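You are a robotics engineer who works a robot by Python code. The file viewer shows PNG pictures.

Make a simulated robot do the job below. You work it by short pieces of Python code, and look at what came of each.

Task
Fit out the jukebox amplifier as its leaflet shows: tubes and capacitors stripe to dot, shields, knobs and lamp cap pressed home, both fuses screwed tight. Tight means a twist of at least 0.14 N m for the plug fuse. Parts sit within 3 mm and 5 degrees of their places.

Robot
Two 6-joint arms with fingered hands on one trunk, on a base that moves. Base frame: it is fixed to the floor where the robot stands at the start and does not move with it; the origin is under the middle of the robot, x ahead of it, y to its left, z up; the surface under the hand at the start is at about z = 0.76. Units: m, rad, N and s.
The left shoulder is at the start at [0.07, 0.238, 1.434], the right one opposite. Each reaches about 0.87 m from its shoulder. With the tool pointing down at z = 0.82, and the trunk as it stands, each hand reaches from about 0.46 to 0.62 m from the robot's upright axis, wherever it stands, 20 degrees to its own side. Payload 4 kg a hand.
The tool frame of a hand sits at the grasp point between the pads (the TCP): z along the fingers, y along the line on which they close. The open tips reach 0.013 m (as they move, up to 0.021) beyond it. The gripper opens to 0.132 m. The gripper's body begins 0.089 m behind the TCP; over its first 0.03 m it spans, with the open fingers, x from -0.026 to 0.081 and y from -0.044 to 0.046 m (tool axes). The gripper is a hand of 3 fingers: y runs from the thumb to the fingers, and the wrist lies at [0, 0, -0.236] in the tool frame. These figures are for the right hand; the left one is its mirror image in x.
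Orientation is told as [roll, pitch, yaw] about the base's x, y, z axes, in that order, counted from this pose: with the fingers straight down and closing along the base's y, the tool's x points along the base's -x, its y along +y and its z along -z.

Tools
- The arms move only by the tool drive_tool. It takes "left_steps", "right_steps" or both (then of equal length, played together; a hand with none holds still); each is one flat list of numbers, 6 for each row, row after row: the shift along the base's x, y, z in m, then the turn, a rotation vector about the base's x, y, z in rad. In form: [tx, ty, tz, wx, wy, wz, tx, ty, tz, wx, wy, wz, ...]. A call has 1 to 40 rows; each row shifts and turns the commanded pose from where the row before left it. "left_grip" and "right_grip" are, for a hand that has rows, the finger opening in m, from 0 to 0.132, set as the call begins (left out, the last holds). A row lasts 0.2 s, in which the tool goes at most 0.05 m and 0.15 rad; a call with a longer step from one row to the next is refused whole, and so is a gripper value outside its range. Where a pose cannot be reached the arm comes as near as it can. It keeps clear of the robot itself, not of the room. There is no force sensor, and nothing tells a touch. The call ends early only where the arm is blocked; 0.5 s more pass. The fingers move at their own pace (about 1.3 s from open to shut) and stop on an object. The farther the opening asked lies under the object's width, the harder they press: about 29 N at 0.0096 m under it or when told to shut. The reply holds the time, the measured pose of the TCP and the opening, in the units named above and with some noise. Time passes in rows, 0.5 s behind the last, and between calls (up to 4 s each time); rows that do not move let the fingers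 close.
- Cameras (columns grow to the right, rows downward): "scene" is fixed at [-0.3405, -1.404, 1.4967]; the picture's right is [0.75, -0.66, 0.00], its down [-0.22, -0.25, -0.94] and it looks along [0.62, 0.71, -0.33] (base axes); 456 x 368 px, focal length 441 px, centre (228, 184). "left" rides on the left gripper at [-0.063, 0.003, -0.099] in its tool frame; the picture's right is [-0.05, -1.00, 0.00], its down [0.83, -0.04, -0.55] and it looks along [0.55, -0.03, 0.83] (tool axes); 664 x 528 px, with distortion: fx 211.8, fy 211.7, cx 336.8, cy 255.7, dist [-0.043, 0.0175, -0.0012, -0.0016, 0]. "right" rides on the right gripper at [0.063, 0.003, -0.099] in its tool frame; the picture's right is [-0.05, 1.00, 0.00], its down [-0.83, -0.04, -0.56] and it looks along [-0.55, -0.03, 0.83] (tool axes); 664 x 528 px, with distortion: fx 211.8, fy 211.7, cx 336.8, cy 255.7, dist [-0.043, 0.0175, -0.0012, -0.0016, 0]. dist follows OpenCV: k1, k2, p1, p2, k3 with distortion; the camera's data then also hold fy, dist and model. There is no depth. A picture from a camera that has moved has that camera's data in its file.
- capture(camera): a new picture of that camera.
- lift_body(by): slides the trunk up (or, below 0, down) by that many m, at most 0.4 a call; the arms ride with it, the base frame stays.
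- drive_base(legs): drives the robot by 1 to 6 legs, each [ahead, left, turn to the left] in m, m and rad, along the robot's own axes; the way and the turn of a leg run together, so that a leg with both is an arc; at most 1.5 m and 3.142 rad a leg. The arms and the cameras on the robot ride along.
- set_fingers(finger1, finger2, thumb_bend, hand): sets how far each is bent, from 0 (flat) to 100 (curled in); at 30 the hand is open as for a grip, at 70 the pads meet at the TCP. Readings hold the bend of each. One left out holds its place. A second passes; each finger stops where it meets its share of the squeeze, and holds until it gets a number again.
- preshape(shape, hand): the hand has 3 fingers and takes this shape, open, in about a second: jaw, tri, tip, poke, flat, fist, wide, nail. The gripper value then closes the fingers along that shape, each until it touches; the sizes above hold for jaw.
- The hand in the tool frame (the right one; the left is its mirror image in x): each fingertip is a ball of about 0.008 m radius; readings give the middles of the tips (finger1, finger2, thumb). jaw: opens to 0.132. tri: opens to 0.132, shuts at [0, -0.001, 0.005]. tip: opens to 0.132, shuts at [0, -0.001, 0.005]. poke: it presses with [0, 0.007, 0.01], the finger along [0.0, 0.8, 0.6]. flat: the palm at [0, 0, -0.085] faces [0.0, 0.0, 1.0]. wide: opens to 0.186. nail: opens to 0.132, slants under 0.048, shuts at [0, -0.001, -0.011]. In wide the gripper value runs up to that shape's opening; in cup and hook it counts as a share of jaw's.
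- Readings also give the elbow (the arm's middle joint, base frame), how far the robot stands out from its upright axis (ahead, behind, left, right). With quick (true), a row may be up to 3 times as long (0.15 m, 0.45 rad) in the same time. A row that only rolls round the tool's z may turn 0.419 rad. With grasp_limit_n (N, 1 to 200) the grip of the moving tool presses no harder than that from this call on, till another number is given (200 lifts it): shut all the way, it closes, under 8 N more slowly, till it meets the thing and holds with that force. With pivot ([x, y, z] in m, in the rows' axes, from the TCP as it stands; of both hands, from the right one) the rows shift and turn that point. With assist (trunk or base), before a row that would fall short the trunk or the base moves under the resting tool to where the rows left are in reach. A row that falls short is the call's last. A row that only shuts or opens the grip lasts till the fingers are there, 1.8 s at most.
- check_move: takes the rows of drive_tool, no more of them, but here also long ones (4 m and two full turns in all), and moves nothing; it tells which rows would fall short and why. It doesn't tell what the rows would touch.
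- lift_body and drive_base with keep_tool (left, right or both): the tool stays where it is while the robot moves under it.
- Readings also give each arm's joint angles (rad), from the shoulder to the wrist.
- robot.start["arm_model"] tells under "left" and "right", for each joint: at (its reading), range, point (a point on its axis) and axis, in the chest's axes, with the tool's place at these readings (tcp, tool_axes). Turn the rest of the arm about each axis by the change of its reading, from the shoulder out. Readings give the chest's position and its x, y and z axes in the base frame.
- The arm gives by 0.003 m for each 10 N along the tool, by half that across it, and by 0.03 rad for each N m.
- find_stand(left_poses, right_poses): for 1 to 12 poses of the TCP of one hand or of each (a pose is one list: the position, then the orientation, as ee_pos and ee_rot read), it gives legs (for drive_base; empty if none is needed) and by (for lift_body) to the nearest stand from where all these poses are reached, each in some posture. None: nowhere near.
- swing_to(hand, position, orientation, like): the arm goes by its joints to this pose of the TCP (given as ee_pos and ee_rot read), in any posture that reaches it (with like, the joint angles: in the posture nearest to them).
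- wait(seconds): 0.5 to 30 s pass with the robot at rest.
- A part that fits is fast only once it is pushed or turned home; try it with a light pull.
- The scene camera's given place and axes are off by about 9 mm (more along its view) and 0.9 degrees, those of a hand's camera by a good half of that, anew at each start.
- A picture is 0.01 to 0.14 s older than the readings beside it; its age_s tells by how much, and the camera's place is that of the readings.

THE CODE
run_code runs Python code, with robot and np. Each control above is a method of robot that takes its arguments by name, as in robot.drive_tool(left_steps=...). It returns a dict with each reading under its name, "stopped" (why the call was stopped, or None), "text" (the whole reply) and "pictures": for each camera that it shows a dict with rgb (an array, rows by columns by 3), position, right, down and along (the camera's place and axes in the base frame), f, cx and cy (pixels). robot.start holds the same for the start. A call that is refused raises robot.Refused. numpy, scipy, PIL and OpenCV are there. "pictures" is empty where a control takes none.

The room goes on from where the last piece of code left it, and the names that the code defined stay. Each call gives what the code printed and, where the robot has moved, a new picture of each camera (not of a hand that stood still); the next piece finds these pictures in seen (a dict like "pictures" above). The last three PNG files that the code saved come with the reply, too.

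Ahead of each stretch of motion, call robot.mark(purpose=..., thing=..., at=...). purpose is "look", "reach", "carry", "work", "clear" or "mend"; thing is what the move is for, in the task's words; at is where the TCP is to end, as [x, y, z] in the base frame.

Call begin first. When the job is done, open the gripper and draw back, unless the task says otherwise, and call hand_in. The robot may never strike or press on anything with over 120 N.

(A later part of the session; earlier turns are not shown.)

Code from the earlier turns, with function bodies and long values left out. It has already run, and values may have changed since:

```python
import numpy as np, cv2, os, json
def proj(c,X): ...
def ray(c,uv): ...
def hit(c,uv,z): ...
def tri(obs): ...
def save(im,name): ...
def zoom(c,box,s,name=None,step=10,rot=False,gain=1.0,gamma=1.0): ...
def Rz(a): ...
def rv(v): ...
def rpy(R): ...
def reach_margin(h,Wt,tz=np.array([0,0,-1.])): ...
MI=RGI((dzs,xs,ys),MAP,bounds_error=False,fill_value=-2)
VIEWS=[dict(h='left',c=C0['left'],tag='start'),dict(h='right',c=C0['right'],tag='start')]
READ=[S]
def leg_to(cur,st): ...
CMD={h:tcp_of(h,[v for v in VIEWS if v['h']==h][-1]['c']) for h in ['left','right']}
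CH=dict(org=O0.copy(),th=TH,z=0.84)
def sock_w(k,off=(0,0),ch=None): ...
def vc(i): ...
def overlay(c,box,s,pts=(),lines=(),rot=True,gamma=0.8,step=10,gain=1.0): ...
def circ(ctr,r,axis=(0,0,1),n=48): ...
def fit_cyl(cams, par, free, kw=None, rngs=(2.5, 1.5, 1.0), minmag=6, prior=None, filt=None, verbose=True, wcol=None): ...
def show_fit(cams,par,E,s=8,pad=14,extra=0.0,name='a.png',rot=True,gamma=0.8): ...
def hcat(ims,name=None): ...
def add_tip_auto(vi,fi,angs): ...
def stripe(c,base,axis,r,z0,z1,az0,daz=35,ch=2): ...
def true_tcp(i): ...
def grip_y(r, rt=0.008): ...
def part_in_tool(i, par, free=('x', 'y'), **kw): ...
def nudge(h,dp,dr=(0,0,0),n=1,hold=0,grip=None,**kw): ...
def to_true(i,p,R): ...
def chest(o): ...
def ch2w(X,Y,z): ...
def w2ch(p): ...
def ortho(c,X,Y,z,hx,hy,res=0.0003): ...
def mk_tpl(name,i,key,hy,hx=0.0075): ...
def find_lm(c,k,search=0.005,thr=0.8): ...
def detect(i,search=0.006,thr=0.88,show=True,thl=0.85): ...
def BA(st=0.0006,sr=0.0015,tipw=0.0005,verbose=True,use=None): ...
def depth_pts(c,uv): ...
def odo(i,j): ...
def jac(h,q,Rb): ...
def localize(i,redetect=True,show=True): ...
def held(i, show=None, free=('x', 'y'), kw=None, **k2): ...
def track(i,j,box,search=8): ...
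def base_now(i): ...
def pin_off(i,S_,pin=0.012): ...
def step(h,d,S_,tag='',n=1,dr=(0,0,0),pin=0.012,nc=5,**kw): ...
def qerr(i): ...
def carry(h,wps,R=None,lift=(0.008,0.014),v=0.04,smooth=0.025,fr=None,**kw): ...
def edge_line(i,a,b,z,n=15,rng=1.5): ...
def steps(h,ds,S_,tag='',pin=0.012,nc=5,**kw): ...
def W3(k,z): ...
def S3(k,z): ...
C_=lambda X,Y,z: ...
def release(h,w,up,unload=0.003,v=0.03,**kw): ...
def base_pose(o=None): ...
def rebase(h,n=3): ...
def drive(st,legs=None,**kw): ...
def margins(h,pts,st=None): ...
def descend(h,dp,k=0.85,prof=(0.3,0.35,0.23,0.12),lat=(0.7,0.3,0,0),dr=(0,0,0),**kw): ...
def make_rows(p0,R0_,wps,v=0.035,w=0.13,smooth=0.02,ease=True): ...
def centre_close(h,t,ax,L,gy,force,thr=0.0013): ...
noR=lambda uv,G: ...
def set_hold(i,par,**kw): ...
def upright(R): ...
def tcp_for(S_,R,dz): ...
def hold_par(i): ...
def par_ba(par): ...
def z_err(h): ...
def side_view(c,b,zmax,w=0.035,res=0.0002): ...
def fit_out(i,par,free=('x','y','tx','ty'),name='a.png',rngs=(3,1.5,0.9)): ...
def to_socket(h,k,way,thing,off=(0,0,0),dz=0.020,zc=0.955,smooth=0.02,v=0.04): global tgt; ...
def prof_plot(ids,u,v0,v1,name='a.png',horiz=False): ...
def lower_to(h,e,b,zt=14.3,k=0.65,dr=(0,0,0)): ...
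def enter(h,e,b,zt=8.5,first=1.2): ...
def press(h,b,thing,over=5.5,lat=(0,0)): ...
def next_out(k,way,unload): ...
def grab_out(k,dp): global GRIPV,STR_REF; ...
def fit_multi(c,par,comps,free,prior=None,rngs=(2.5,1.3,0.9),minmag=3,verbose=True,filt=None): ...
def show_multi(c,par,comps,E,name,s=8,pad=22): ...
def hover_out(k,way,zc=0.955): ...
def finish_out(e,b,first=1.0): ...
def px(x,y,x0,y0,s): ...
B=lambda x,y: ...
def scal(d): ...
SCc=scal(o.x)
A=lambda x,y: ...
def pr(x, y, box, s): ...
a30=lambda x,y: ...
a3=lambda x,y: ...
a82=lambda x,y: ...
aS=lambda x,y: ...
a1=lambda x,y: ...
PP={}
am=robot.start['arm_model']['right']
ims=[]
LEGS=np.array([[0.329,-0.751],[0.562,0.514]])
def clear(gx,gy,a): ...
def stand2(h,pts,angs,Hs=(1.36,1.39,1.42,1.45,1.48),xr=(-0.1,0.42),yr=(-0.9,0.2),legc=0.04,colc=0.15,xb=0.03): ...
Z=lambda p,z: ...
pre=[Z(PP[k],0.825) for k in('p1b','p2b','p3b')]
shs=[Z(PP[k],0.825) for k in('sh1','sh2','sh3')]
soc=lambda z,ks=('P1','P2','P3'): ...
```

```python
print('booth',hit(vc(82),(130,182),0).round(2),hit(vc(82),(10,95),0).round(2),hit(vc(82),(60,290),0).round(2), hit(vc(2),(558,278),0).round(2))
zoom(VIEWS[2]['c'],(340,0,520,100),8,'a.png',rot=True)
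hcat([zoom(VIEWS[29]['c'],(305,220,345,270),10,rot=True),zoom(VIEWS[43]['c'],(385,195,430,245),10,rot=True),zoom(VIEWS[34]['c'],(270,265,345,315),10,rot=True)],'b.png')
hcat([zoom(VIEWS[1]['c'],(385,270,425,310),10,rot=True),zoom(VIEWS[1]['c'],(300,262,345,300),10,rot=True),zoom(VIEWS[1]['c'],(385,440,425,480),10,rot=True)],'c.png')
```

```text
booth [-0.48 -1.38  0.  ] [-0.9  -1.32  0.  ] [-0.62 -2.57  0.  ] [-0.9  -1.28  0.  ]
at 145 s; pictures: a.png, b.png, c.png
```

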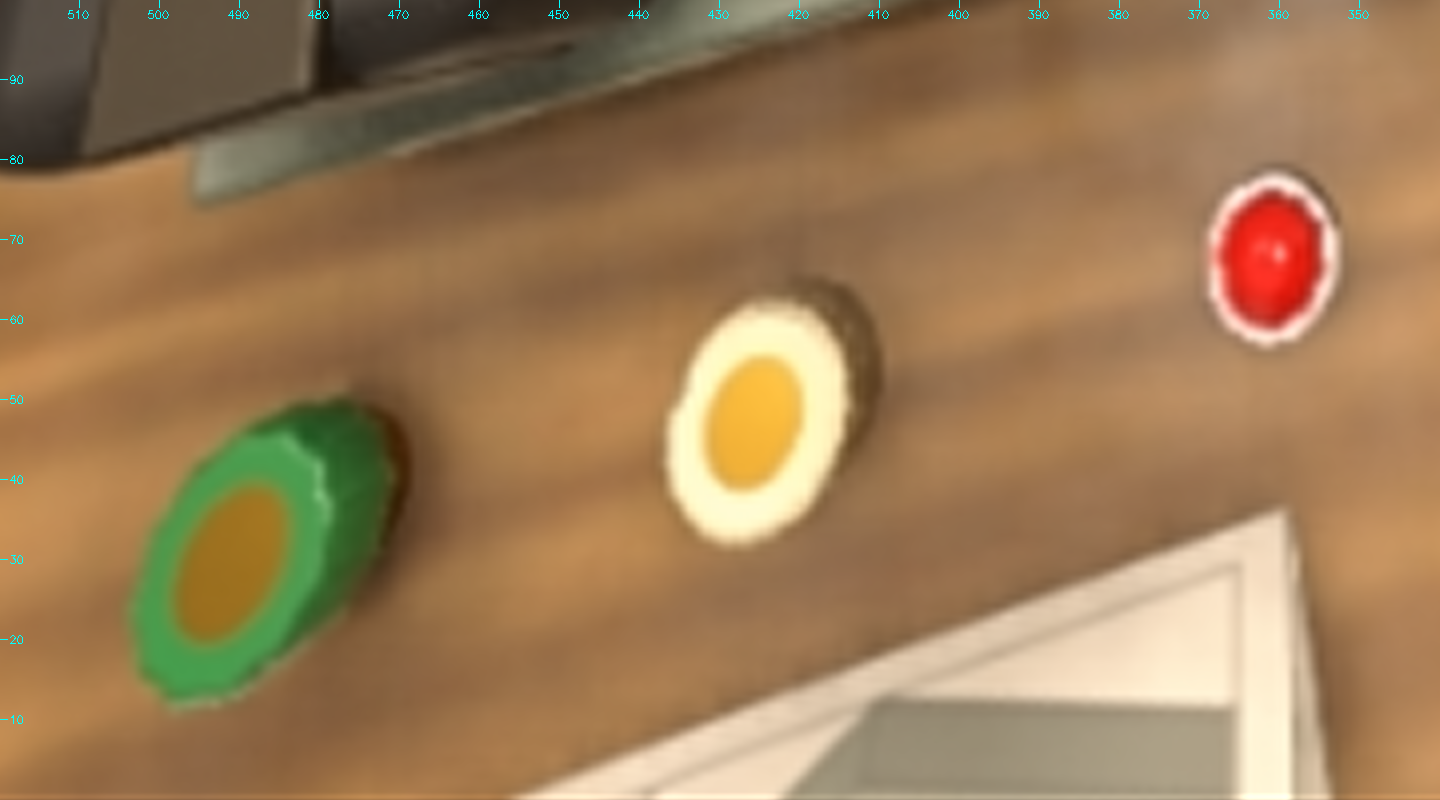

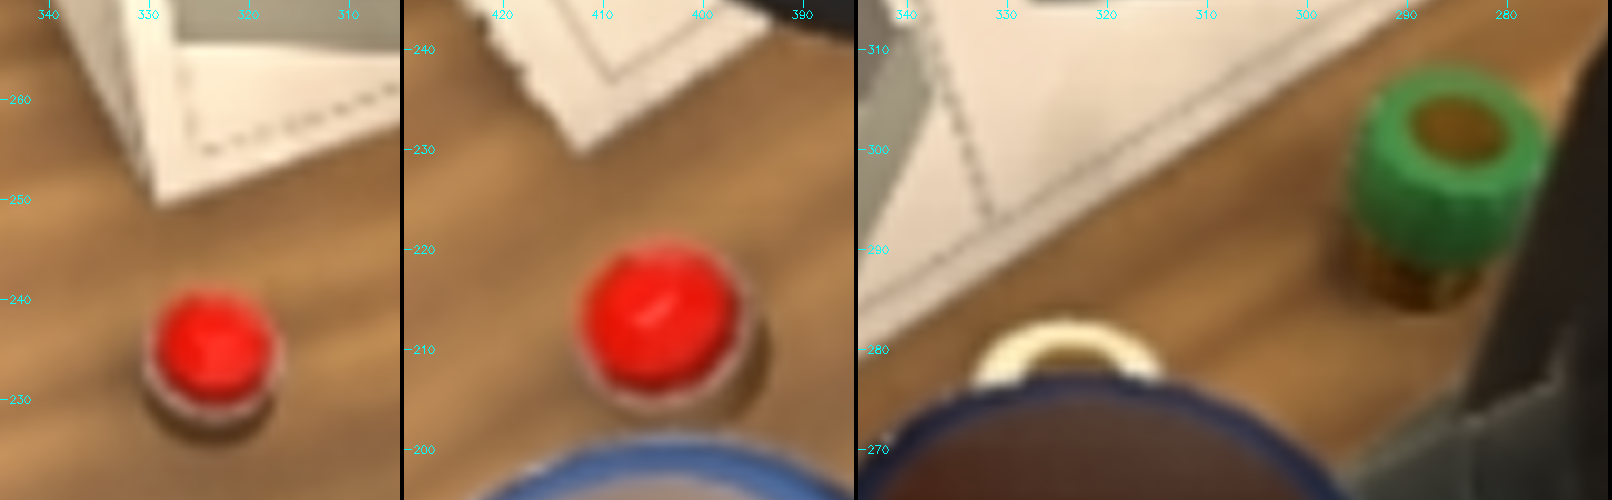

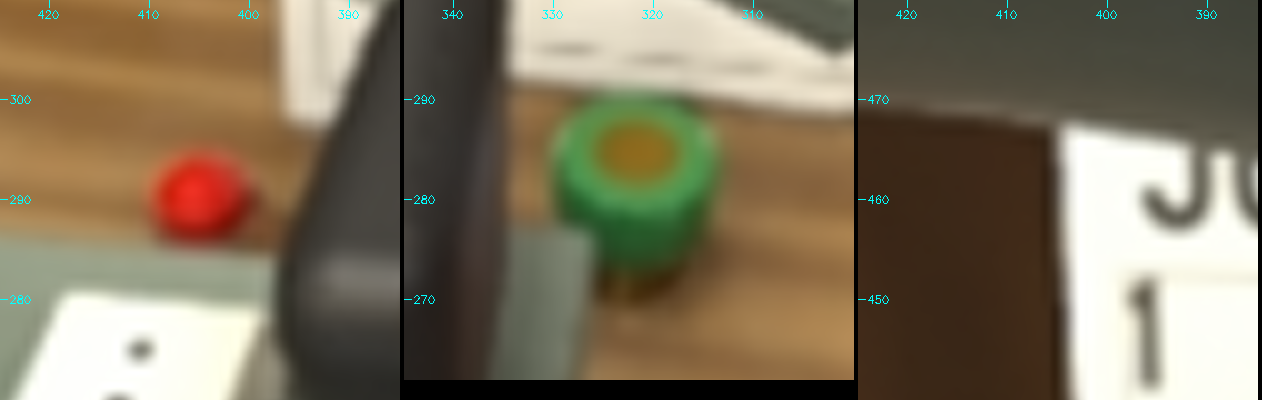

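```python
a2=lambda x,y:(vc(2),pr(x,y,(340,0,520,100),8))
a29=lambda x,y:(vc(29),pr(x,y,(305,220,345,270),10));a43=lambda x,y:(vc(43),pr(x-404,y,(385,195,430,245),10));a34=lambda x,y:(vc(34),pr(x-858,y,(270,265,345,315),10))
a1a=lambda x,y:(vc(1),pr(x,y,(385,270,425,310),10));a1b=lambda x,y:(vc(1),pr(x-404,y,(300,262,345,300),10))
OB={'lamp':[a2(1271,258),a29(213,346),a43(659,316),a1a(198,195)],
'knob3':[a2(753,423),a34(1066,375),aS(45,68)],
'fuse2':[a2(231,562),a34(1459,130),a1b(635,152),aS(114,101)],
'leafBL':[a2(1286,509),a29(157,207),a43(580,157),a1a(286,124),(SCc,np.array([251,218.]))]}
for k,v in OB.items():
    X,e=tri(v);PP[k]=X;print(k,X.round(4),(w2ch(X)*1e3).round(0),[tuple(a) for a in np.array(e).tolist()])
# leaflet: edges
def plane_ray(c,uv1,uv2): n=np.cross(ray(c,uv1),ray(c,uv2));return n/np.linalg.norm(n),c['position']
def edge3(o1,o2,top):
    n1,p1=plane_ray(*o1);n2,p2=plane_ray(*o2);d=ray(top[0],top[1]);t=((p2-top[0]['position'])@n2)/(d@n2);return top[0]['position']+t*d
TL=edge3((SCc,(251,218),(283.7,149.6)),(vc(43),(412.3,229.3),(617,526)),(SCc,(283.7,149.6)))
TR=edge3((SCc,(322,263),(364,180.5)),(vc(3),(377.8,328.7),(413,469)),(SCc,(364,180.5)))
PP['leafTL']=TL;PP['leafTR']=TR
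for k in ('leafBL','leafBR','leafTL','leafTR'): print(k,PP[k].round(3),(w2ch(PP[k])*1e3).round(0))
print((w2ch(hit(vc(3),(377.8,328.7),0.763))*1e3).round(0))
```

```text
lamp [ 0.7566 -0.2273  0.7777] [181. -67. 778.] [(0.2, 0.0), (0.0, 0.1), (0.2, 0.1), (0.0, -0.2)]
knob3 [ 0.7406 -0.3216  0.7809] [ 181. -163.  781.] [(0.6, -2.0), (-0.4, -0.8), (-0.2, -0.1)]
fuse2 [ 0.7175 -0.3978  0.7958] [ 172. -242.  796.] [(-0.1, 0.2), (-0.0, 0.1), (0.1, -0.0), (0.1, 0.0)]
leafBL [ 0.7915 -0.2389  0.7647] [217. -73. 765.] [(-0.1, 0.3), (0.1, 0.0), (-0.0, 0.2), (-0.1, 0.3), (-0.1, 0.1)]
leafBL [ 0.792 -0.239  0.765] [217. -73. 765.]
leafBR [ 0.713 -0.653  0.769] [ 211. -494.  769.]
leafTL [ 0.94  -0.264  1.029] [ 368.  -72. 1029.]
leafTR [ 0.867 -0.68   1.027] [ 367. -494. 1027.]
[ 221. -495.  763.]
at 145 s; pictures: none, as the robot has not moved
```

```python
p,R=true_tcp(82)
def ring(p,R,z,r): return proj(SCc,circ(p+R@[0,0,z],r,R[:,2]))
L=[(ring(p,R,z,0.04),(0,255,0)) for z in (-0.1,-0.14,-0.18,-0.236,-0.28)]+[(proj(SCc,np.array([p,p+R@[0,0,-0.3]])),(255,0,0)),(proj(SCc,np.array([p+R@[0,0,-0.099],p+R@[0.063,0,-0.099]])),(255,255,0))]
i1=overlay(SCc,(85,115,165,260),7,[],L,rot=False)
p,R=true_tcp(81)
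L=[(ring(p,R,z,0.04),(0,255,0)) for z in (-0.1,-0.14,-0.18,-0.236,-0.28)]+[(proj(SCc,np.array([p,p+R@[0,0,-0.3]])),(255,0,0)),(proj(SCc,np.array([p+R@[0,0,-0.099],p+R@[-0.063,0,-0.099]])),(255,255,0))]
i2=overlay(SCc,(135,75,195,170),10,[],L,rot=False)
hcat([i1,i2],'a.png')
```

```text
at 145 s; pictures: a.png
```

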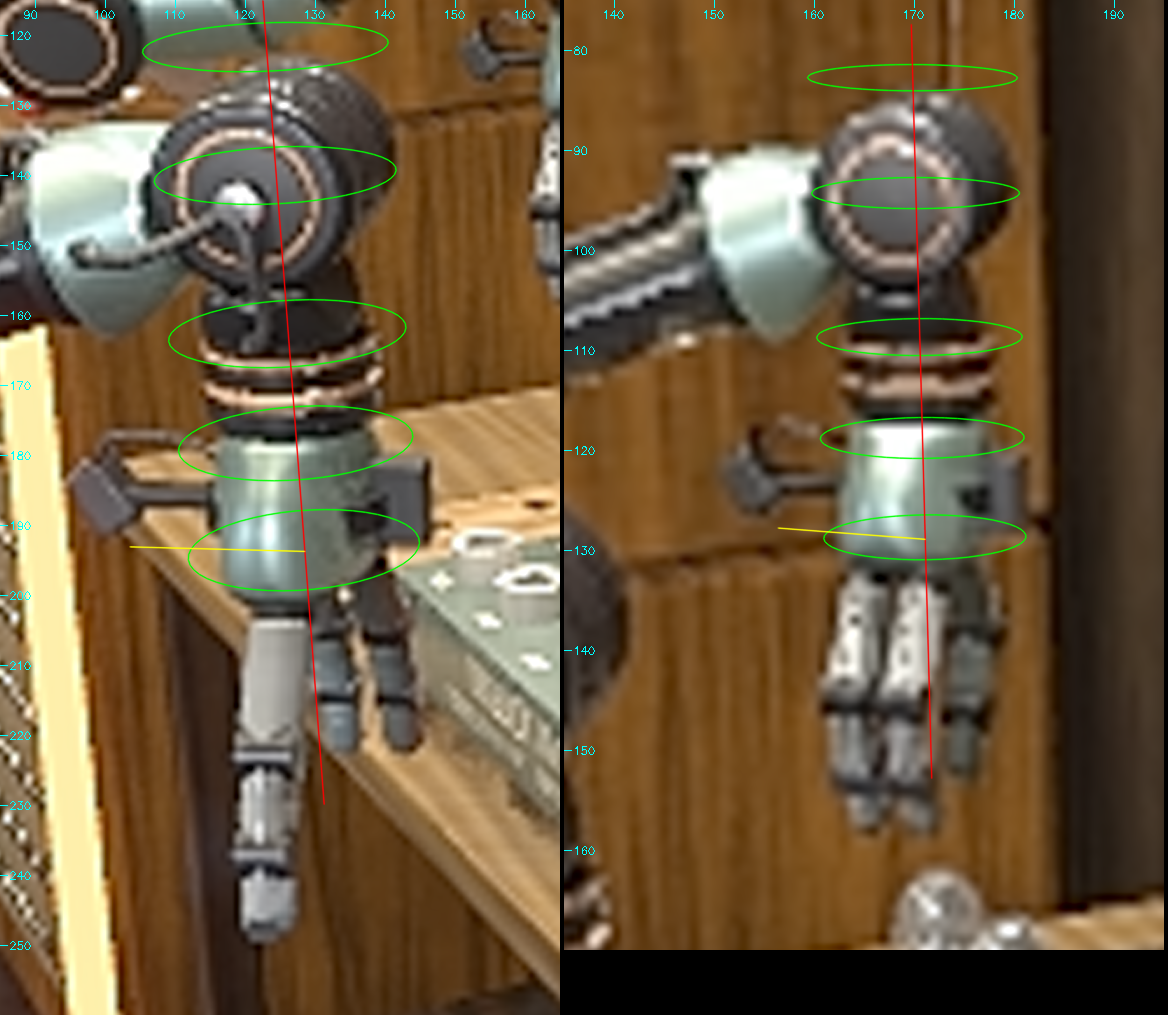

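```python
from scipy.interpolate import RegularGridInterpolator as RGI
gz=np.arange(-0.55,-0.049,0.025);gxx=np.arange(-0.15,0.715,0.0125);gyy=np.arange(-0.05,0.86,0.0125)
ZZ,XX,YY=np.meshgrid(gz,gxx,gyy,indexing='ij')
m,_,_=reach_margin('left',np.c_[XX.ravel(),YY.ravel(),ZZ.ravel()])
MI=RGI((gz,gxx,gyy),m.reshape(ZZ.shape),bounds_error=False,fill_value=-2)
preH=[Z(PP[k],0.885) for k in('p1b','p2b','p3b')]
stand2('right',pre+preH+soc(0.885)+soc(0.94),np.arange(0.8,1.2,0.05),Hs=np.arange(1.33,1.49,0.015),legc=0.035)
print()
stand2('right',shs+[Z(PP[k],0.93) for k in('sh2','sh3')]+soc(0.905)+soc(0.995),np.arange(0.7,1.2,0.05),Hs=np.arange(1.33,1.49,0.015),legc=0.035)
```

```text
[ 0.014  0.8    0.05  -0.595  1.36 ] [0.19 0.24 0.01 0.01 0.15 0.2  0.06 0.08 0.07 0.1  0.06 0.05] [ 0.041  0.316 -0.11 ]
[-0.039  0.85   0.105 -0.545  1.435] [ 0.21  0.24  0.05 -0.04  0.12  0.19  0.02 -0.    0.07 -0.02 -0.04  0.04] [ 0.036  0.267 -0.068]
[-0.218  0.9    0.085 -0.57   1.42 ] [ 0.18  0.21 -0.22 -0.14  0.08  0.17  0.14  0.11  0.16  0.11  0.1   0.13] [ 0.036  0.278 -0.089]
[-0.389  0.95   0.06  -0.605  1.405] [ 0.16  0.2  -0.34 -0.39  0.06  0.16  0.16  0.25  0.26  0.25  0.22  0.14] [ 0.036  0.293 -0.113]
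[-0.507  1.     0.04  -0.64   1.39 ] [ 0.14  0.19 -0.42 -0.51  0.04  0.15 -0.05  0.27  0.3   0.17  0.24  0.14] [ 0.035  0.302 -0.134]
[-0.649  1.05   0.04  -0.64   1.405] [ 0.14  0.19 -0.65 -0.63 -0.4   0.13  0.02  0.28  0.33  0.2   0.26  0.17] [ 0.038  0.298 -0.141]
[-0.88   1.1    0.035 -0.655  1.405] [ 0.04  0.18 -0.88 -0.75 -0.04  0.12 -0.06  0.27  0.34  0.18  0.27  0.18] [ 0.038  0.296 -0.152]
[-0.997  1.15   0.025 -0.68   1.39 ] [ 0.08  0.15 -0.81 -1.   -0.29  0.02 -0.46  0.25  0.33  0.14  0.26  0.17] [ 0.038  0.297 -0.167]

[-0.157  0.7    0.065 -0.57   1.36 ] [-0.14  0.34 -0.03  0.25  0.27 -0.05 -0.11 -0.13 -0.09 -0.14 -0.16] [ 0.041  0.313 -0.093]
[-0.13  0.75  0.08 -0.56  1.39] [-0.02  0.32 -0.03  0.19  0.27 -0.04 -0.09 -0.09 -0.09 -0.13 -0.13] [ 0.041  0.296 -0.083]
[-0.062  0.8    0.08  -0.57   1.405] [-0.02  0.31 -0.06  0.16  0.25  0.03 -0.02 -0.02 -0.02 -0.06 -0.05] [ 0.037  0.291 -0.084]
[-0.038  0.85   0.1   -0.54   1.435] [-0.04  0.28  0.07  0.05  0.19  0.02  0.01  0.09 -0.03 -0.03  0.01] [ 0.043  0.272 -0.074]
[-0.033  0.9    0.09  -0.56   1.435] [-0.03  0.28  0.04 -0.    0.17  0.12  0.1   0.17  0.08  0.07  0.02] [ 0.038  0.275 -0.086]
[-0.2    0.95   0.085 -0.57   1.435] [-0.2   0.26  0.01 -0.13  0.14  0.19  0.18  0.25  0.16  0.08  0.02] [ 0.036  0.274 -0.095]
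[-0.516  1.     0.08  -0.575  1.435] [-0.52  0.24 -0.26 -0.43  0.11  0.27  0.27  0.29  0.16  0.07  0.01] [ 0.037  0.274 -0.106]
[-0.692  1.05   0.085 -0.565  1.45 ] [-0.62  0.23 -0.67 -0.69  0.08  0.32  0.34  0.33  0.16  0.09  0.06] [ 0.036  0.267 -0.11 ]
[-0.84   1.1    0.06  -0.6    1.435] [-0.84  0.22 -0.83 -0.83  0.08  0.28  0.36  0.31  0.18  0.09  0.05] [ 0.04   0.281 -0.137]
[-1.101  1.15   0.06  -0.61   1.435] [-1.1   0.2  -0.96 -1.03 -1.    0.29  0.36  0.32  0.18  0.1   0.07] [ 0.035  0.275 -0.144]
at 145 s; pictures: none, as the robot has not moved
```

```python
def exact(h,pts,st,H):
    loc=(np.array(pts)-[st[0],st[1],H])@Rz(st[2])+[0,0,0.236]
    return reach_margin(h,loc)
def stand3(h,groups,angs,Hs=np.arange(1.30,1.495,0.015),xr=(-0.1,0.35),yr=(-0.8,-0.3),legc=0.035,colc=0.15,xb=0.03,res=0.0075):
    gx0,gy0=np.meshgrid(np.arange(*xr,res),np.arange(*yr,res),indexing='ij');gx0=gx0.ravel();gy0=gy0.ravel()
    for a in angs:
        l,c,X=clear(gx0,gy0,a);ok=(l>legc)&(c>colc)&(X<xb);gx=gx0[ok];gy=gy0[ok];M=[]
        for pts in groups:
            pts=np.array(pts);dx=pts[None,:,0]-gx[:,None];dy=pts[None,:,1]-gy[:,None]
            lx=np.cos(a)*dx+np.sin(a)*dy;ly=-np.sin(a)*dx+np.cos(a)*dy
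            if h=='right': ly=-ly
            M.append([MI(np.stack([np.broadcast_to(pts[:,2]+0.236-H,lx.shape),lx,ly],-1)).min(1) for H in Hs])
        M=np.array(M);i=M.max(1).min(0).argmax()
        print(np.round([a,gx[i],gy[i]],3),M[:,:,i].max(1).round(2),Hs[M[:,:,i].argmax(1)].round(3),np.round(clear(gx[i],gy[i],a),3))
G=[[Z(PP[p],0.828),Z(PP[p],0.89),Z(sock_w(s),0.89),Z(sock_w(s),0.935)] for p,s in (('p1b','P1'),('p2b','P2'),('p3b','P3'))]
stand3('right',G,np.arange(0.7,1.1,0.04));print()
G2=[[Z(PP[p],0.828),Z(PP[p],0.89),Z(sock_w(s),0.89),Z(sock_w(s),0.935)] for p,s in (('p1b','P3'),('p2b','P2'),('p3b','P1'))]
stand3('right',G2,np.arange(0.7,1.1,0.04));print()
for gq in G: stand3('right',[gq],np.arange(0.6,1.15,0.1));print()
```

```text
[ 0.7    0.035 -0.59 ] [ 0.02  0.01 -0.04] [1.3  1.39 1.3 ] [ 0.045  0.339 -0.119]
[ 0.74   0.035 -0.598] [0.01 0.06 0.01] [1.3   1.405 1.315] [ 0.044  0.335 -0.12 ]
[ 0.78   0.05  -0.583] [0.08 0.07 0.03] [1.375 1.435 1.345] [ 0.048  0.32  -0.11 ]
[ 0.82   0.065 -0.575] [0.1  0.07 0.05] [1.42  1.45  1.375] [ 0.045  0.303 -0.1  ]
[ 0.86   0.073 -0.568] [0.13 0.1  0.08] [1.45 1.45 1.39] [ 0.046  0.294 -0.097]
[ 0.9    0.088 -0.568] [0.12 0.11 0.11] [1.465 1.48  1.405] [ 0.035  0.276 -0.087]
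[ 0.94   0.08  -0.575] [0.11 0.16 0.11] [1.48  1.465 1.405] [ 0.037  0.279 -0.098]
[ 0.98  0.11 -0.53] [0.13 0.14 0.08] [1.495 1.48  1.435] [ 0.037  0.254 -0.081]
[ 1.02   0.05  -0.613] [0.06 0.13 0.06] [1.45  1.45  1.375] [ 0.042  0.295 -0.132]
[ 1.06   0.058 -0.598] [0.06 0.1  0.01] [1.465 1.45  1.39 ] [ 0.044  0.287 -0.133]
[ 1.1    0.065 -0.538] [ 0.15 -0.11 -0.14] [1.495 1.45  1.375] [ 0.064  0.287 -0.143]

[ 0.7    0.035 -0.583] [0.03 0.02 0.01] [1.465 1.405 1.3  ] [ 0.05   0.34  -0.121]
[ 0.74   0.035 -0.59 ] [0.08 0.06 0.07] [1.48  1.405 1.3  ] [ 0.049  0.336 -0.121]
[ 0.78   0.035 -0.575] [0.13 0.11 0.11] [1.465 1.405 1.3  ] [ 0.064  0.336 -0.126]
[ 0.82   0.035 -0.598] [0.17 0.16 0.16] [1.465 1.405 1.3  ] [ 0.052  0.329 -0.126]
[ 0.86   0.05  -0.605] [0.17 0.16 0.16] [1.495 1.42  1.345] [ 0.039  0.31  -0.113]
[ 0.9    0.05  -0.613] [0.22 0.17 0.14] [1.48 1.42 1.36] [ 0.037  0.305 -0.116]
[ 0.94   0.028 -0.628] [0.2  0.15 0.12] [1.465 1.405 1.33 ] [ 0.048  0.322 -0.14 ]
[ 0.98  0.05 -0.62] [0.2  0.14 0.1 ] [1.495 1.435 1.375] [ 0.037  0.297 -0.125]
[ 1.02   0.035 -0.65 ] [0.19 0.15 0.09] [1.48  1.435 1.36 ] [ 0.035  0.304 -0.14 ]
[ 1.06   0.028 -0.65 ] [0.18 0.12 0.07] [1.48  1.435 1.36 ] [ 0.044  0.308 -0.154]
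[ 1.1    0.035 -0.65 ] [0.17 0.1  0.05] [1.495 1.45  1.375] [ 0.04   0.297 -0.153]

[ 0.6   -0.032 -0.47 ] [0.16] [1.3] [ 0.168  0.432 -0.204]
[ 0.7   -0.002 -0.493] [0.18] [1.375] [ 0.143  0.392 -0.173]
[ 0.8    0.043 -0.5  ] [0.17] [1.45] [ 0.112  0.34  -0.133]
[ 0.9    0.08  -0.515] [0.18] [1.495] [ 0.074  0.292 -0.103]
[ 1.     0.065 -0.553] [0.16] [1.495] [ 0.061  0.293 -0.124]
[ 1.1    0.05  -0.575] [0.15] [1.495] [ 0.06   0.295 -0.151]

[ 0.6    0.14  -0.305] [0.02] [1.39] [ 0.207  0.291 -0.062]
[ 0.7   -0.01  -0.583] [0.14] [1.3] [ 0.079  0.384 -0.165]
[ 0.8    0.005 -0.613] [0.2] [1.33] [ 0.061  0.357 -0.151]
[ 0.9    0.043 -0.62 ] [0.18] [1.42] [ 0.038  0.311 -0.122]
[ 1.     0.028 -0.658] [0.15] [1.42] [ 0.036  0.312 -0.143]
[ 1.1    0.028 -0.673] [0.12] [1.435] [ 0.036  0.301 -0.156]

[ 0.6    0.185 -0.32 ] [-0.02] [1.39] [ 0.169  0.244 -0.016]
[ 0.7    0.155 -0.388] [0.03] [1.405] [ 0.122  0.255 -0.036]
[ 0.8   0.17 -0.41] [0.09] [1.435] [ 0.084  0.229 -0.023]
[ 0.9    0.118 -0.53 ] [0.12] [1.435] [ 0.035  0.253 -0.064]
[ 1.     0.058 -0.613] [0.1] [1.39] [ 0.035  0.29  -0.121]
[ 1.1   -0.002 -0.725] [0.07] [1.315] [ 0.039  0.321 -0.177]
at 145 s; pictures: none, as the robot has not moved
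```

```python
GS=lambda prs:[[Z(PP[p],0.83),Z(PP[p],0.90),Z(sock_w(s),0.915),Z(sock_w(s),0.995)] for p,s in prs]
for prs in ([('sh3','P1'),('sh2','P2'),('sh1','P3')],[('sh3','P3'),('sh2','P2'),('sh1','P1')]):
    print(prs);stand3('right',G2+GS(prs),np.arange(0.78,1.02,0.04))
    for gq in GS(prs): stand3('right',[gq],np.arange(0.5,1.15,0.15));print()
```

```text
[('sh3', 'P1'), ('sh2', 'P2'), ('sh1', 'P3')]
[ 0.78   0.035 -0.598] [0.13 0.11 0.12 0.1  0.1  0.1 ] [1.48  1.405 1.3   1.3   1.435 1.495] [ 0.048  0.332 -0.123]
[ 0.82   0.035 -0.613] [0.16 0.15 0.12 0.12 0.14 0.15] [1.465 1.405 1.3   1.315 1.435 1.495] [ 0.041  0.326 -0.123]
[ 0.86   0.035 -0.62 ] [0.2  0.18 0.14 0.14 0.19 0.2 ] [1.465 1.405 1.3   1.315 1.42  1.495] [ 0.04   0.322 -0.125]
[ 0.9    0.043 -0.62 ] [0.21 0.18 0.14 0.13 0.21 0.18] [1.465 1.42  1.345 1.345 1.435 1.495] [ 0.038  0.311 -0.122]
[ 0.94   0.043 -0.628] [0.22 0.16 0.11 0.14 0.22 0.14] [1.48  1.42  1.36  1.345 1.435 1.495] [ 0.036  0.307 -0.126]
[ 0.98   0.028 -0.643] [0.19 0.15 0.09 0.13 0.2  0.14] [1.465 1.42  1.33  1.33  1.42  1.495] [ 0.043  0.316 -0.143]
[ 0.5    0.11  -0.305] [-0.5] [1.3] [ 0.228  0.326 -0.093]
[ 0.65   0.043 -0.575] [-0.06] [1.3] [ 0.045  0.337 -0.113]
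[ 0.8    0.035 -0.613] [0.12] [1.3] [ 0.039  0.328 -0.121]
[ 0.95   0.028 -0.643] [0.14] [1.315] [ 0.04   0.318 -0.139]
[ 1.1    0.028 -0.673] [0.11] [1.345] [ 0.036  0.301 -0.156]

[ 0.5   -0.01  -0.485] [-0.06] [1.3] [ 0.128  0.414 -0.18 ]
[ 0.65  -0.025 -0.583] [0.12] [1.3] [ 0.08   0.402 -0.178]
[ 0.8    0.005 -0.613] [0.18] [1.375] [ 0.061  0.357 -0.151]
[ 0.95  0.05 -0.62] [0.22] [1.45] [ 0.035  0.3   -0.121]
[ 1.1    0.028 -0.665] [0.18] [1.45] [ 0.04   0.302 -0.158]

[ 0.5  -0.04 -0.41] [0.23] [1.495] [ 0.208  0.456 -0.223]
[ 0.65  -0.017 -0.508] [0.21] [1.495] [ 0.136  0.408 -0.184]
[ 0.8    0.013 -0.59 ] [0.21] [1.495] [ 0.071  0.354 -0.148]
[ 0.95   0.028 -0.65 ] [0.21] [1.495] [ 0.036  0.317 -0.138]
[ 1.1    0.013 -0.703] [0.15] [1.495] [ 0.036  0.31  -0.166]

[('sh3', 'P3'), ('sh2', 'P2'), ('sh1', 'P1')]
[ 0.78   0.088 -0.538] [ 0.03 -0.04 -0.06 -0.07 -0.06 -0.03] [1.495 1.465 1.39  1.405 1.495 1.495] [ 0.054  0.29  -0.081]
[ 0.82   0.088 -0.56 ] [ 0.05  0.01 -0.   -0.03 -0.02 -0.04] [1.495 1.48  1.405 1.42  1.495 1.495] [ 0.039  0.283 -0.08 ]
[ 0.86   0.073 -0.568] [ 0.14  0.1   0.09 -0.04  0.09 -0.02] [1.495 1.45  1.375 1.405 1.495 1.495] [ 0.046  0.294 -0.097]
[ 0.9    0.073 -0.575] [ 0.19  0.15  0.11 -0.05  0.14 -0.21] [1.495 1.45  1.39  1.405 1.48  1.495] [ 0.042  0.289 -0.1  ]
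[ 0.94   0.05  -0.583] [ 0.18  0.14  0.09 -0.12  0.17 -0.34] [1.48  1.435 1.36  1.375 1.465 1.495] [ 0.057  0.307 -0.126]
[ 0.98   0.05  -0.598] [ 0.18  0.12  0.07 -0.07  0.19 -0.39] [1.495 1.435 1.375 1.39  1.465 1.495] [ 0.049  0.301 -0.128]
[ 0.5    0.155 -0.313] [-0.18] [1.39] [ 0.2    0.281 -0.047]
[ 0.65   0.215 -0.305] [0.06] [1.465] [0.156 0.214 0.011]
[ 0.8    0.193 -0.358] [0.12] [1.465] [ 0.104  0.216 -0.01 ]
[ 0.95   0.223 -0.38 ] [0.12] [1.495] [0.035 0.171 0.008]
[ 1.1    0.095 -0.53 ] [0.05] [1.435] [ 0.041  0.258 -0.114]

[ 0.5   -0.01  -0.485] [-0.06] [1.3] [ 0.128  0.414 -0.18 ]
[ 0.65  -0.025 -0.583] [0.12] [1.3] [ 0.08   0.402 -0.178]
[ 0.8    0.005 -0.613] [0.18] [1.375] [ 0.061  0.357 -0.151]
[ 0.95  0.05 -0.62] [0.22] [1.45] [ 0.035  0.3   -0.121]
[ 1.1    0.028 -0.665] [0.18] [1.45] [ 0.04   0.302 -0.158]

[ 0.5   -0.025 -0.32 ] [0.17] [1.495] [ 0.28   0.457 -0.224]
[ 0.65  -0.062 -0.335] [0.14] [1.495] [ 0.3    0.482 -0.258]
[ 0.8   -0.085 -0.365] [0.13] [1.495] [ 0.298  0.488 -0.282]
[ 0.95  -0.092 -0.38 ] [-0.08] [1.495] [ 0.291  0.482 -0.302]
[ 1.1    0.043 -0.635] [-0.7] [1.495] [ 0.04   0.292 -0.148]
at 145 s; pictures: none, as the robot has not moved
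```

```python
ST=(0.038,-0.618,0.88)
def arc_check(ST,n=12,b0=None):
    b0=base_pose() if b0 is None else b0;lg=leg_to(b0,ST);print(lg);b=np.array(b0,float);loc={h:Rz(-b0[2])@(CMD[h][0]-[b0[0],b0[1],0]) for h in CMD}
    for k in range(n):
        for j in range(20):
            d=lg[2]/n/20;v=Rz(b[2]+d/2)@[lg[0]/n/20,lg[1]/n/20,0];b=b+[v[0],v[1],d]
        print(b.round(3),np.round(clear(b[0],b[1],b[2]),3),[(w2ch(Rz(b[2])@loc[h]+[b[0],b[1],0])*1e3).round(0) for h in CMD])
arc_check(ST)
print(hit(vc(51),(327,201),0).round(3))
zoom(VIEWS[3]['c'],(260,140,340,200),10,'a.png',rot=True,gamma=0.5)
```

```text
[-0.03202538578637692, -0.8456896686723349, 1.649]
[-0.023  0.083 -0.632] [ 0.425  0.534 -0.304] [array([ -52.,  206., 1005.]), array([-342., -444., 1003.])]
[-0.063  0.025 -0.494] [ 0.467  0.568 -0.351] [array([-101.,  222., 1005.]), array([-299., -462., 1003.])]
[-0.094 -0.038 -0.357] [ 0.464  0.591 -0.394] [array([-151.,  230., 1005.]), array([-254., -474., 1003.])]
[-0.117 -0.105 -0.219] [ 0.419  0.603 -0.434] [array([-202.,  232., 1005.]), array([-208., -480., 1003.])]
[-0.13  -0.174 -0.082] [ 0.372  0.604 -0.425] [array([-253.,  227., 1005.]), array([-161., -479., 1003.])]
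[-0.133 -0.244  0.056] [ 0.325  0.594 -0.389] [array([-303.,  215., 1005.]), array([-115., -472., 1003.])]
[-0.127 -0.314  0.193] [ 0.278  0.572 -0.35 ] [array([-350.,  196., 1005.]), array([ -70., -459., 1003.])]
[-0.112 -0.383  0.33 ] [ 0.232  0.54  -0.308] [array([-394.,  171., 1005.]), array([ -27., -439., 1003.])]
[-0.087 -0.449  0.468] [ 0.189  0.497 -0.263] [array([-435.,  140., 1005.]), array([  12., -414., 1003.])]
[-0.053 -0.511  0.605] [ 0.147  0.445 -0.217] [array([-471.,  103., 1005.]), array([  48., -384., 1003.])]
[-0.011 -0.568  0.743] [ 0.097  0.385 -0.171] [array([-501.,   62., 1005.]), array([  79., -349., 1003.])]
[ 0.038 -0.618  0.88 ] [ 0.041  0.318 -0.125] [array([-526.,   18., 1005.]), array([ 105., -311., 1003.])]
[ 0.327 -0.751  0.   ]
at 145 s; pictures: a.png
```

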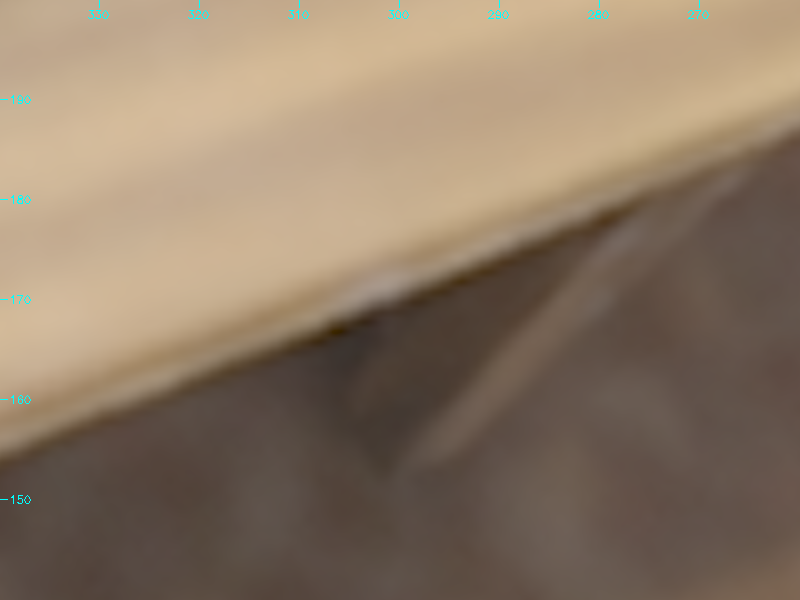

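```python
print(hit(vc(3),(300.5,152.5),0).round(3),'chairs',hit(vc(2),(275,378),0).round(2),hit(vc(2),(250,375),0).round(2),hit(vc(2),(105,378),0).round(2),hit(vc(2),(520,372),0).round(2))
def lift(by,**kw):
    h0=READ[-1]['chest position'][2]
    o=robot.lift_body(by=float(by),**kw);READ.append(o);d=o['chest position'][2]-h0
    for h in CMD:
        if kw.get('keep_tool') in (h,'both'): continue
        CMD[h]=(CMD[h][0]+[0,0,by],CMD[h][1])
    print(o['clock'],o['stopped'],'chest',o['chest position'],'moved %.4f'%d,o['trunk travel left (down, up)']);return o
assert hit(vc(2),(275,378),0)[0]<-0.9
robot.mark(purpose='reach',thing='preamp tube',at=[0.708,-0.776,0.828])
lift(0.03);o=drive(ST)
rebase('right');save(VIEWS[-1]['c']['rgb'],'a.png')
print(o['right_joint angles'],o['right_ee_pos'])
```

```text
[ 0.323 -0.742  0.   ] chairs [-1.26  1.51  0.  ] [-1.09  1.74  0.  ] [-0.46  3.32  0.  ] [-2.34 -1.07  0.  ]
145.6 None chest [0.0251, 0.131, 1.4622] moved 0.0271 [-0.91, 0.03]
150.6 None [ 0.0148 -0.6015  0.828 ] [0.0195, -0.6014, 1.4613]
   view 83 cam-cmd mm [-2.8 -4.8 -1.2] mrad [ 0.3  0.2 -5.7] | read-cmd mm [-2.9 -5.2 -0.7]
   loc n=7 rms 0.05 dv [ 0.3 -0.2  0.8  1.   0.4  0.7]
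    right [ 0.6226 -0.4742  1.0322] [0.0016 0.0017 0.8244]
[0.337, 0.356, 0.0, 1.583, 0.36, -1.92, -1.566] [0.6222, -0.4743, 1.032]
at 151 s; pictures: scene, right, left, a.png
```

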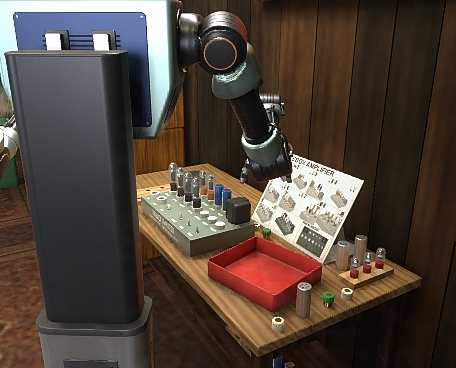

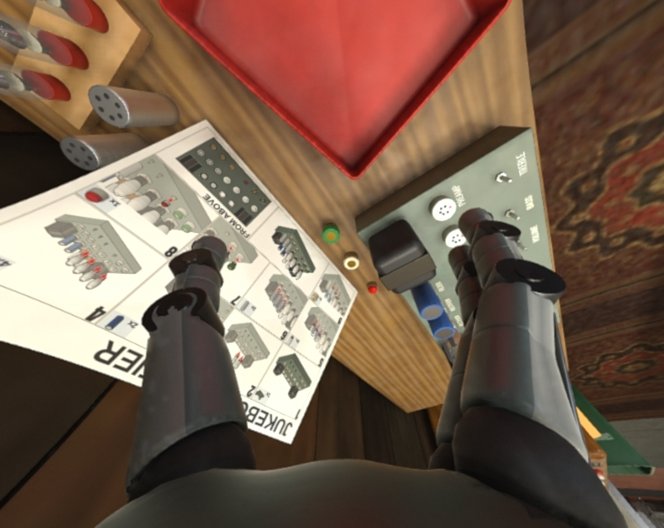

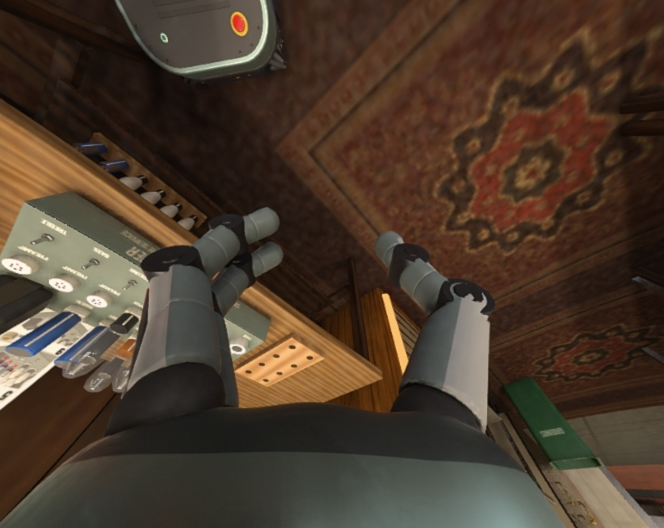

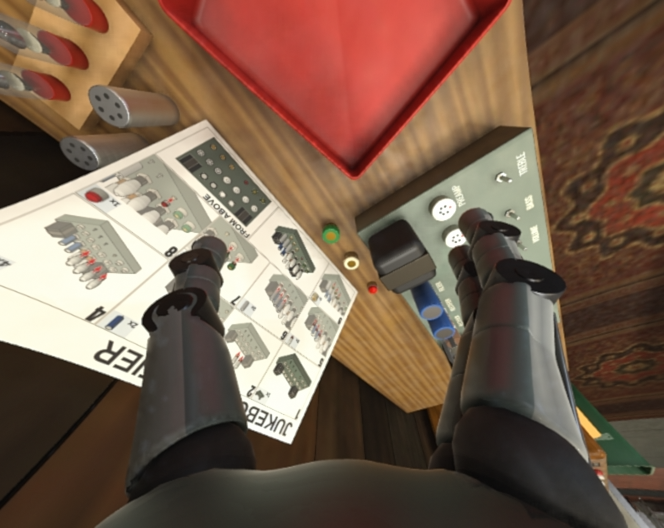

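```python
b=base_pose();cp=READ[-1]['chest position'];bb=(cp[0],cp[1],b[2])
for nm,gq in zip(['p1P3','p2P2','p3P1','s3P1','s2P2','s1P3'],G2+GS([('sh3','P1'),('sh2','P2'),('sh1','P3')])):
    print(nm,[(round(H,2),float(exact('right',gq,bb,H)[0].min().round(2))) for H in (1.24,1.27,1.3,1.33,1.36,1.39,1.42,1.46,1.49)])
zoom(VIEWS[83]['c'],(0,0,190,180),6,'a.png',rot=True)
```

```text
p1P3 [(1.24, -1.4), (1.27, -1.08), (1.3, -0.65), (1.33, -0.06), (1.36, 0.08), (1.39, 0.15), (1.42, 0.2), (1.46, 0.16), (1.49, 0.0)]
p2P2 [(1.24, -0.16), (1.27, -0.0), (1.3, 0.07), (1.33, 0.13), (1.36, 0.17), (1.39, 0.13), (1.42, -0.3), (1.46, -3.04), (1.49, -4.15)]
p3P1 [(1.24, 0.11), (1.27, 0.15), (1.3, 0.08), (1.33, -0.93), (1.36, -2.61), (1.39, -3.54), (1.42, -4.39), (1.46, -5.41), (1.49, -5.8)]
s3P1 [(1.24, -0.01), (1.27, 0.04), (1.3, 0.06), (1.33, -0.71), (1.36, -1.66), (1.39, -2.79), (1.42, -4.49), (1.46, -5.51), (1.49, -6.23)]
s2P2 [(1.24, -0.19), (1.27, -0.13), (1.3, -0.07), (1.33, -0.0), (1.36, 0.07), (1.39, 0.15), (1.42, 0.15), (1.46, -1.34), (1.49, -2.05)]
s1P3 [(1.24, -3.47), (1.27, -3.15), (1.3, -2.48), (1.33, -2.15), (1.36, -1.66), (1.39, -1.13), (1.42, -0.79), (1.46, 0.09), (1.49, 0.21)]
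at 151 s; pictures: a.png
```

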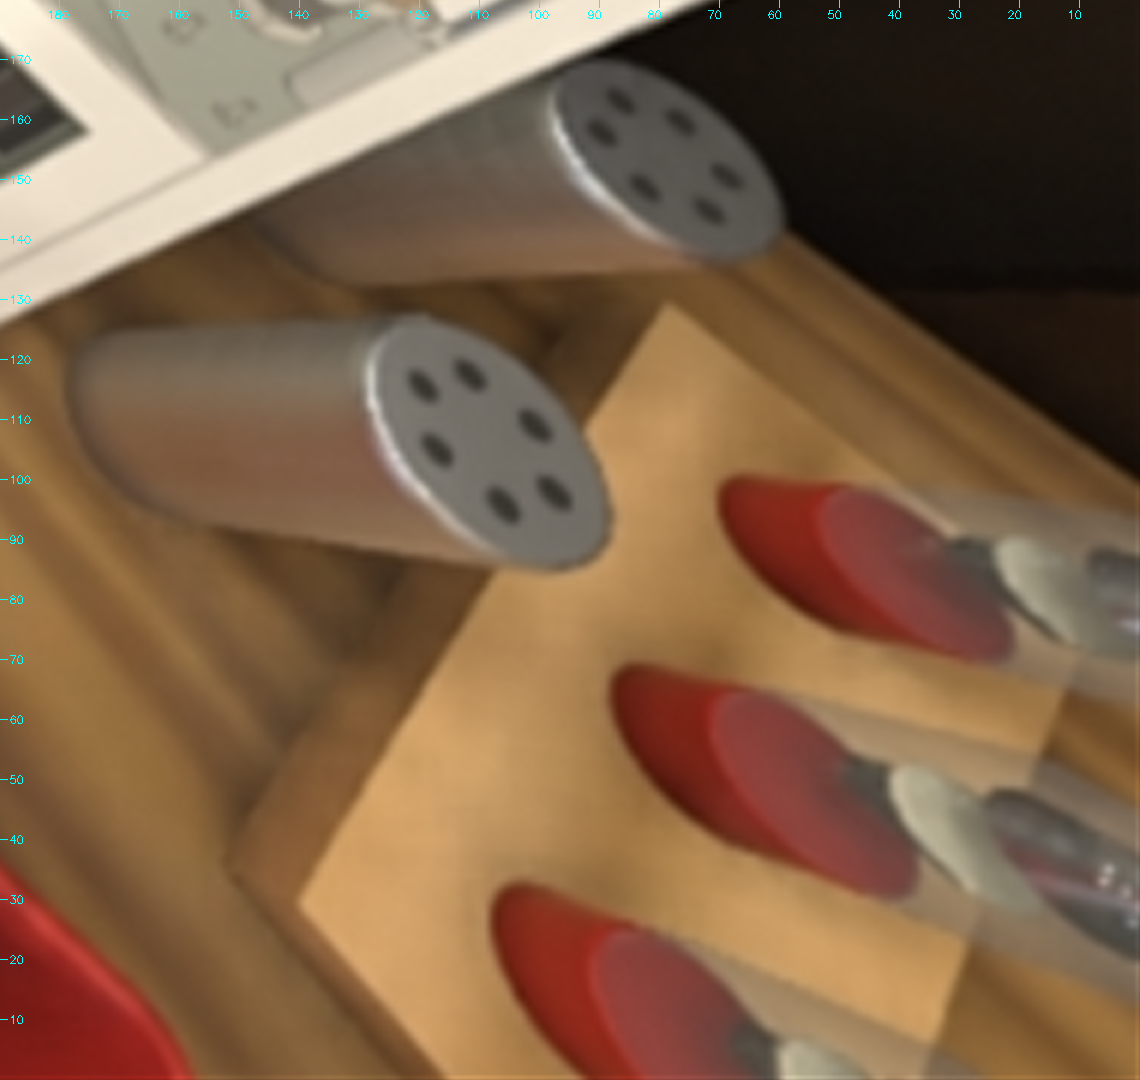

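```python
cams=[vc(83),vc(30),vc(3),vc(82)]
SH={}
SH['sh1'],E=fit_cyl([vc(30),vc(3),vc(82),SCc],dict(x=PP['sh1'][0],y=PP['sh1'][1],z0=0.761,h=0.09,r=0.016),['x','y','h','r'],kw=dict(topc='all',bottom=False),minmag=4)
show_fit([vc(30),vc(3),vc(82),SCc],SH['sh1'],E,s=7,name='a.png')
SH['sh2'],E=fit_cyl([vc(83),vc(30),vc(3),SCc],dict(x=PP['sh2'][0],y=PP['sh2'][1],z0=0.761,h=0.09,r=0.016),['x','y','h','r'],kw=dict(topc='all',bottom=False),minmag=4)
SH['sh3'],E=fit_cyl([vc(83),vc(30),vc(3),SCc],dict(x=PP['sh3'][0],y=PP['sh3'][1],z0=0.761,h=0.09,r=0.016),['x','y','h','r'],kw=dict(topc='all',bottom=False),minmag=4)
PR={}
for k in ('p1','p2','p3'):
    cs=[vc(83),vc(3),vc(1),SCc]+([vc(30)] if k=='p1' else [])
    if k=='p3': cs.pop(2)
    PR[k],E=fit_cyl(cs,dict(x=PP[k+'b'][0],y=PP[k+'b'][1],z0=0.7807,h=0.018,r=0.0125),['x','y','h','r'],kw=dict(topc='back',bottom=True),minmag=4,wcol=(0.7,-0.7,0))
    print((w2ch([PR[k]['x'],PR[k]['y'],0])*1e3).round(1))
    if k=='p1': show_fit(cs,PR[k],E,s=7,name='b.png',extra=0.05)
i1=side_view(vc(3),np.array([PR['p1']['x'],PR['p1']['y'],0.7807]),0.1);i2=side_view(SCc,np.array([PR['p3']['x'],PR['p3']['y'],0.7807]),0.1);i3=side_view(vc(1),np.array([PR['p1']['x'],PR['p1']['y'],0.7807]),0.1)
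hcat([i1,i2,i3],'c.png')
```

```text
x=0.4677(0.2) y=-0.7807(0.2) h=0.0889(0.2) r=0.0190(0.1) n [27, 48, 39, 53] mad 0.23
x=0.7491(0.2) y=-0.7024(0.2) h=0.0912(0.2) r=0.0167(0.1) n [27, 35, 41, 42] mad 0.38
x=0.8300(0.2) y=-0.7144(0.1) h=0.0899(0.2) r=0.0182(0.1) n [34, 44, 43, 49] mad 0.28
numpy/_core/fromnumeric.py:3860: RuntimeWarning: Mean of empty slice.
  return _methods._mean(a, axis=axis, dtype=dtype,
numpy/_core/_methods.py:144: RuntimeWarning: invalid value encountered in scalar divide
  ret = ret.dtype.type(ret / rcount)
x=0.7078(0.0) y=-0.7763(0.0) h=0.0180(0.0) r=0.0125(0.0) n [0, 0, 0, 0, 0] mad nan
[ 227.  -616.5    0. ]
x=0.8273(1.6) y=-0.7661(1.2) h=-0.0041(1.6) r=0.0853(0.3) n [1, 10, 0, 1] mad 0.09
[ 343. -586.    0.]
x=0.8395(6.3) y=-0.7849(0.9) h=0.0126(0.0) r=0.0398(5.2) n [0, 4, 5] mad 0.15
[ 358.2 -602.4    0. ]
at 151 s; pictures: a.png, c.png
```

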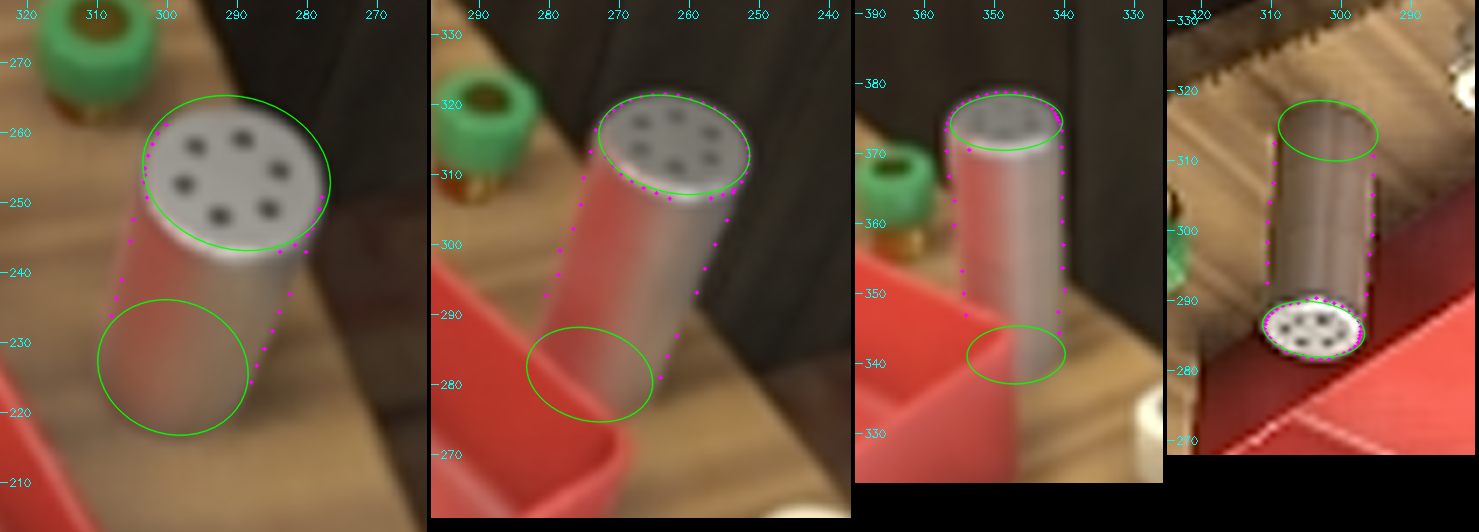

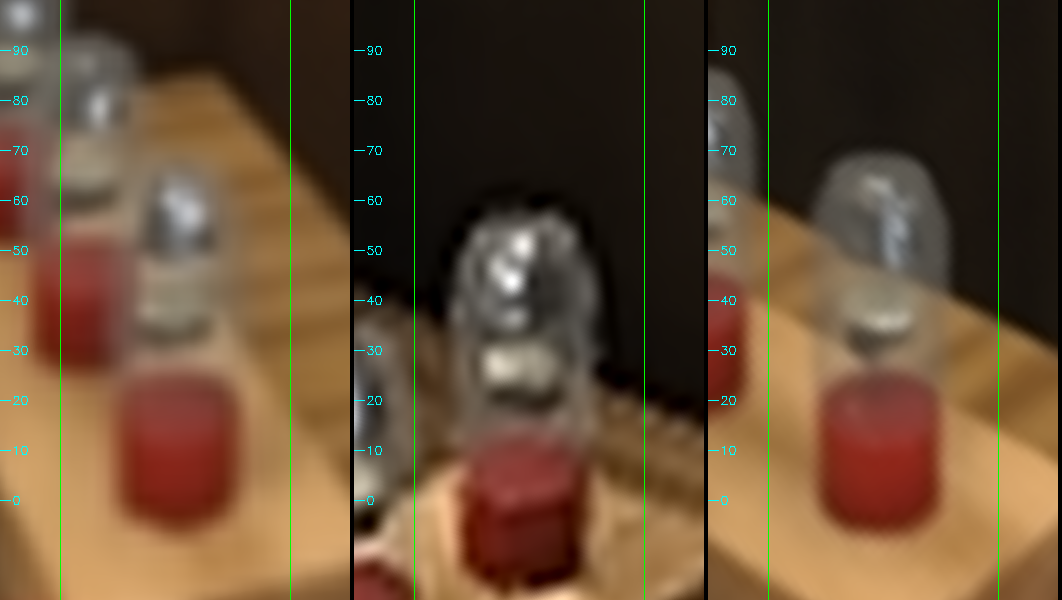

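```python
RED=(-0.55,0.8,0.25)
for k in ('p1','p2','p3'):
    cs=[vc(83),vc(3),vc(1),SCc]
    if k=='p3': cs.pop(2)
    PR[k],E=fit_cyl(cs,dict(x=PP[k+'b'][0],y=PP[k+'b'][1],z0=0.7807,h=0.018,r=0.0123),['x','y','h','r'],kw=dict(topc='back',bottom=True),minmag=4,wcol=RED)
    print((w2ch([PR[k]['x'],PR[k]['y'],0])*1e3).round(1))
    if k=='p1': show_fit(cs,PR[k],E,s=7,name='b.png',extra=0.05)
```

```text
x=0.7095(0.1) y=-0.7774(0.1) h=0.0176(0.2) r=0.0120(0.1) n [11, 56, 56, 56] mad 0.19
[ 228.8 -617.3    0. ]
x=0.7639(0.1) y=-0.7856(0.1) h=0.0174(0.2) r=0.0123(0.1) n [51, 41, 46, 56] mad 0.29
[ 283.8 -616.     0. ]
x=0.8179(0.1) y=-0.7945(0.1) h=0.0178(0.2) r=0.0123(0.1) n [52, 34, 56] mad 0.20
[ 338.5 -615.5    0. ]
at 151 s; pictures: none, as the robot has not moved
```

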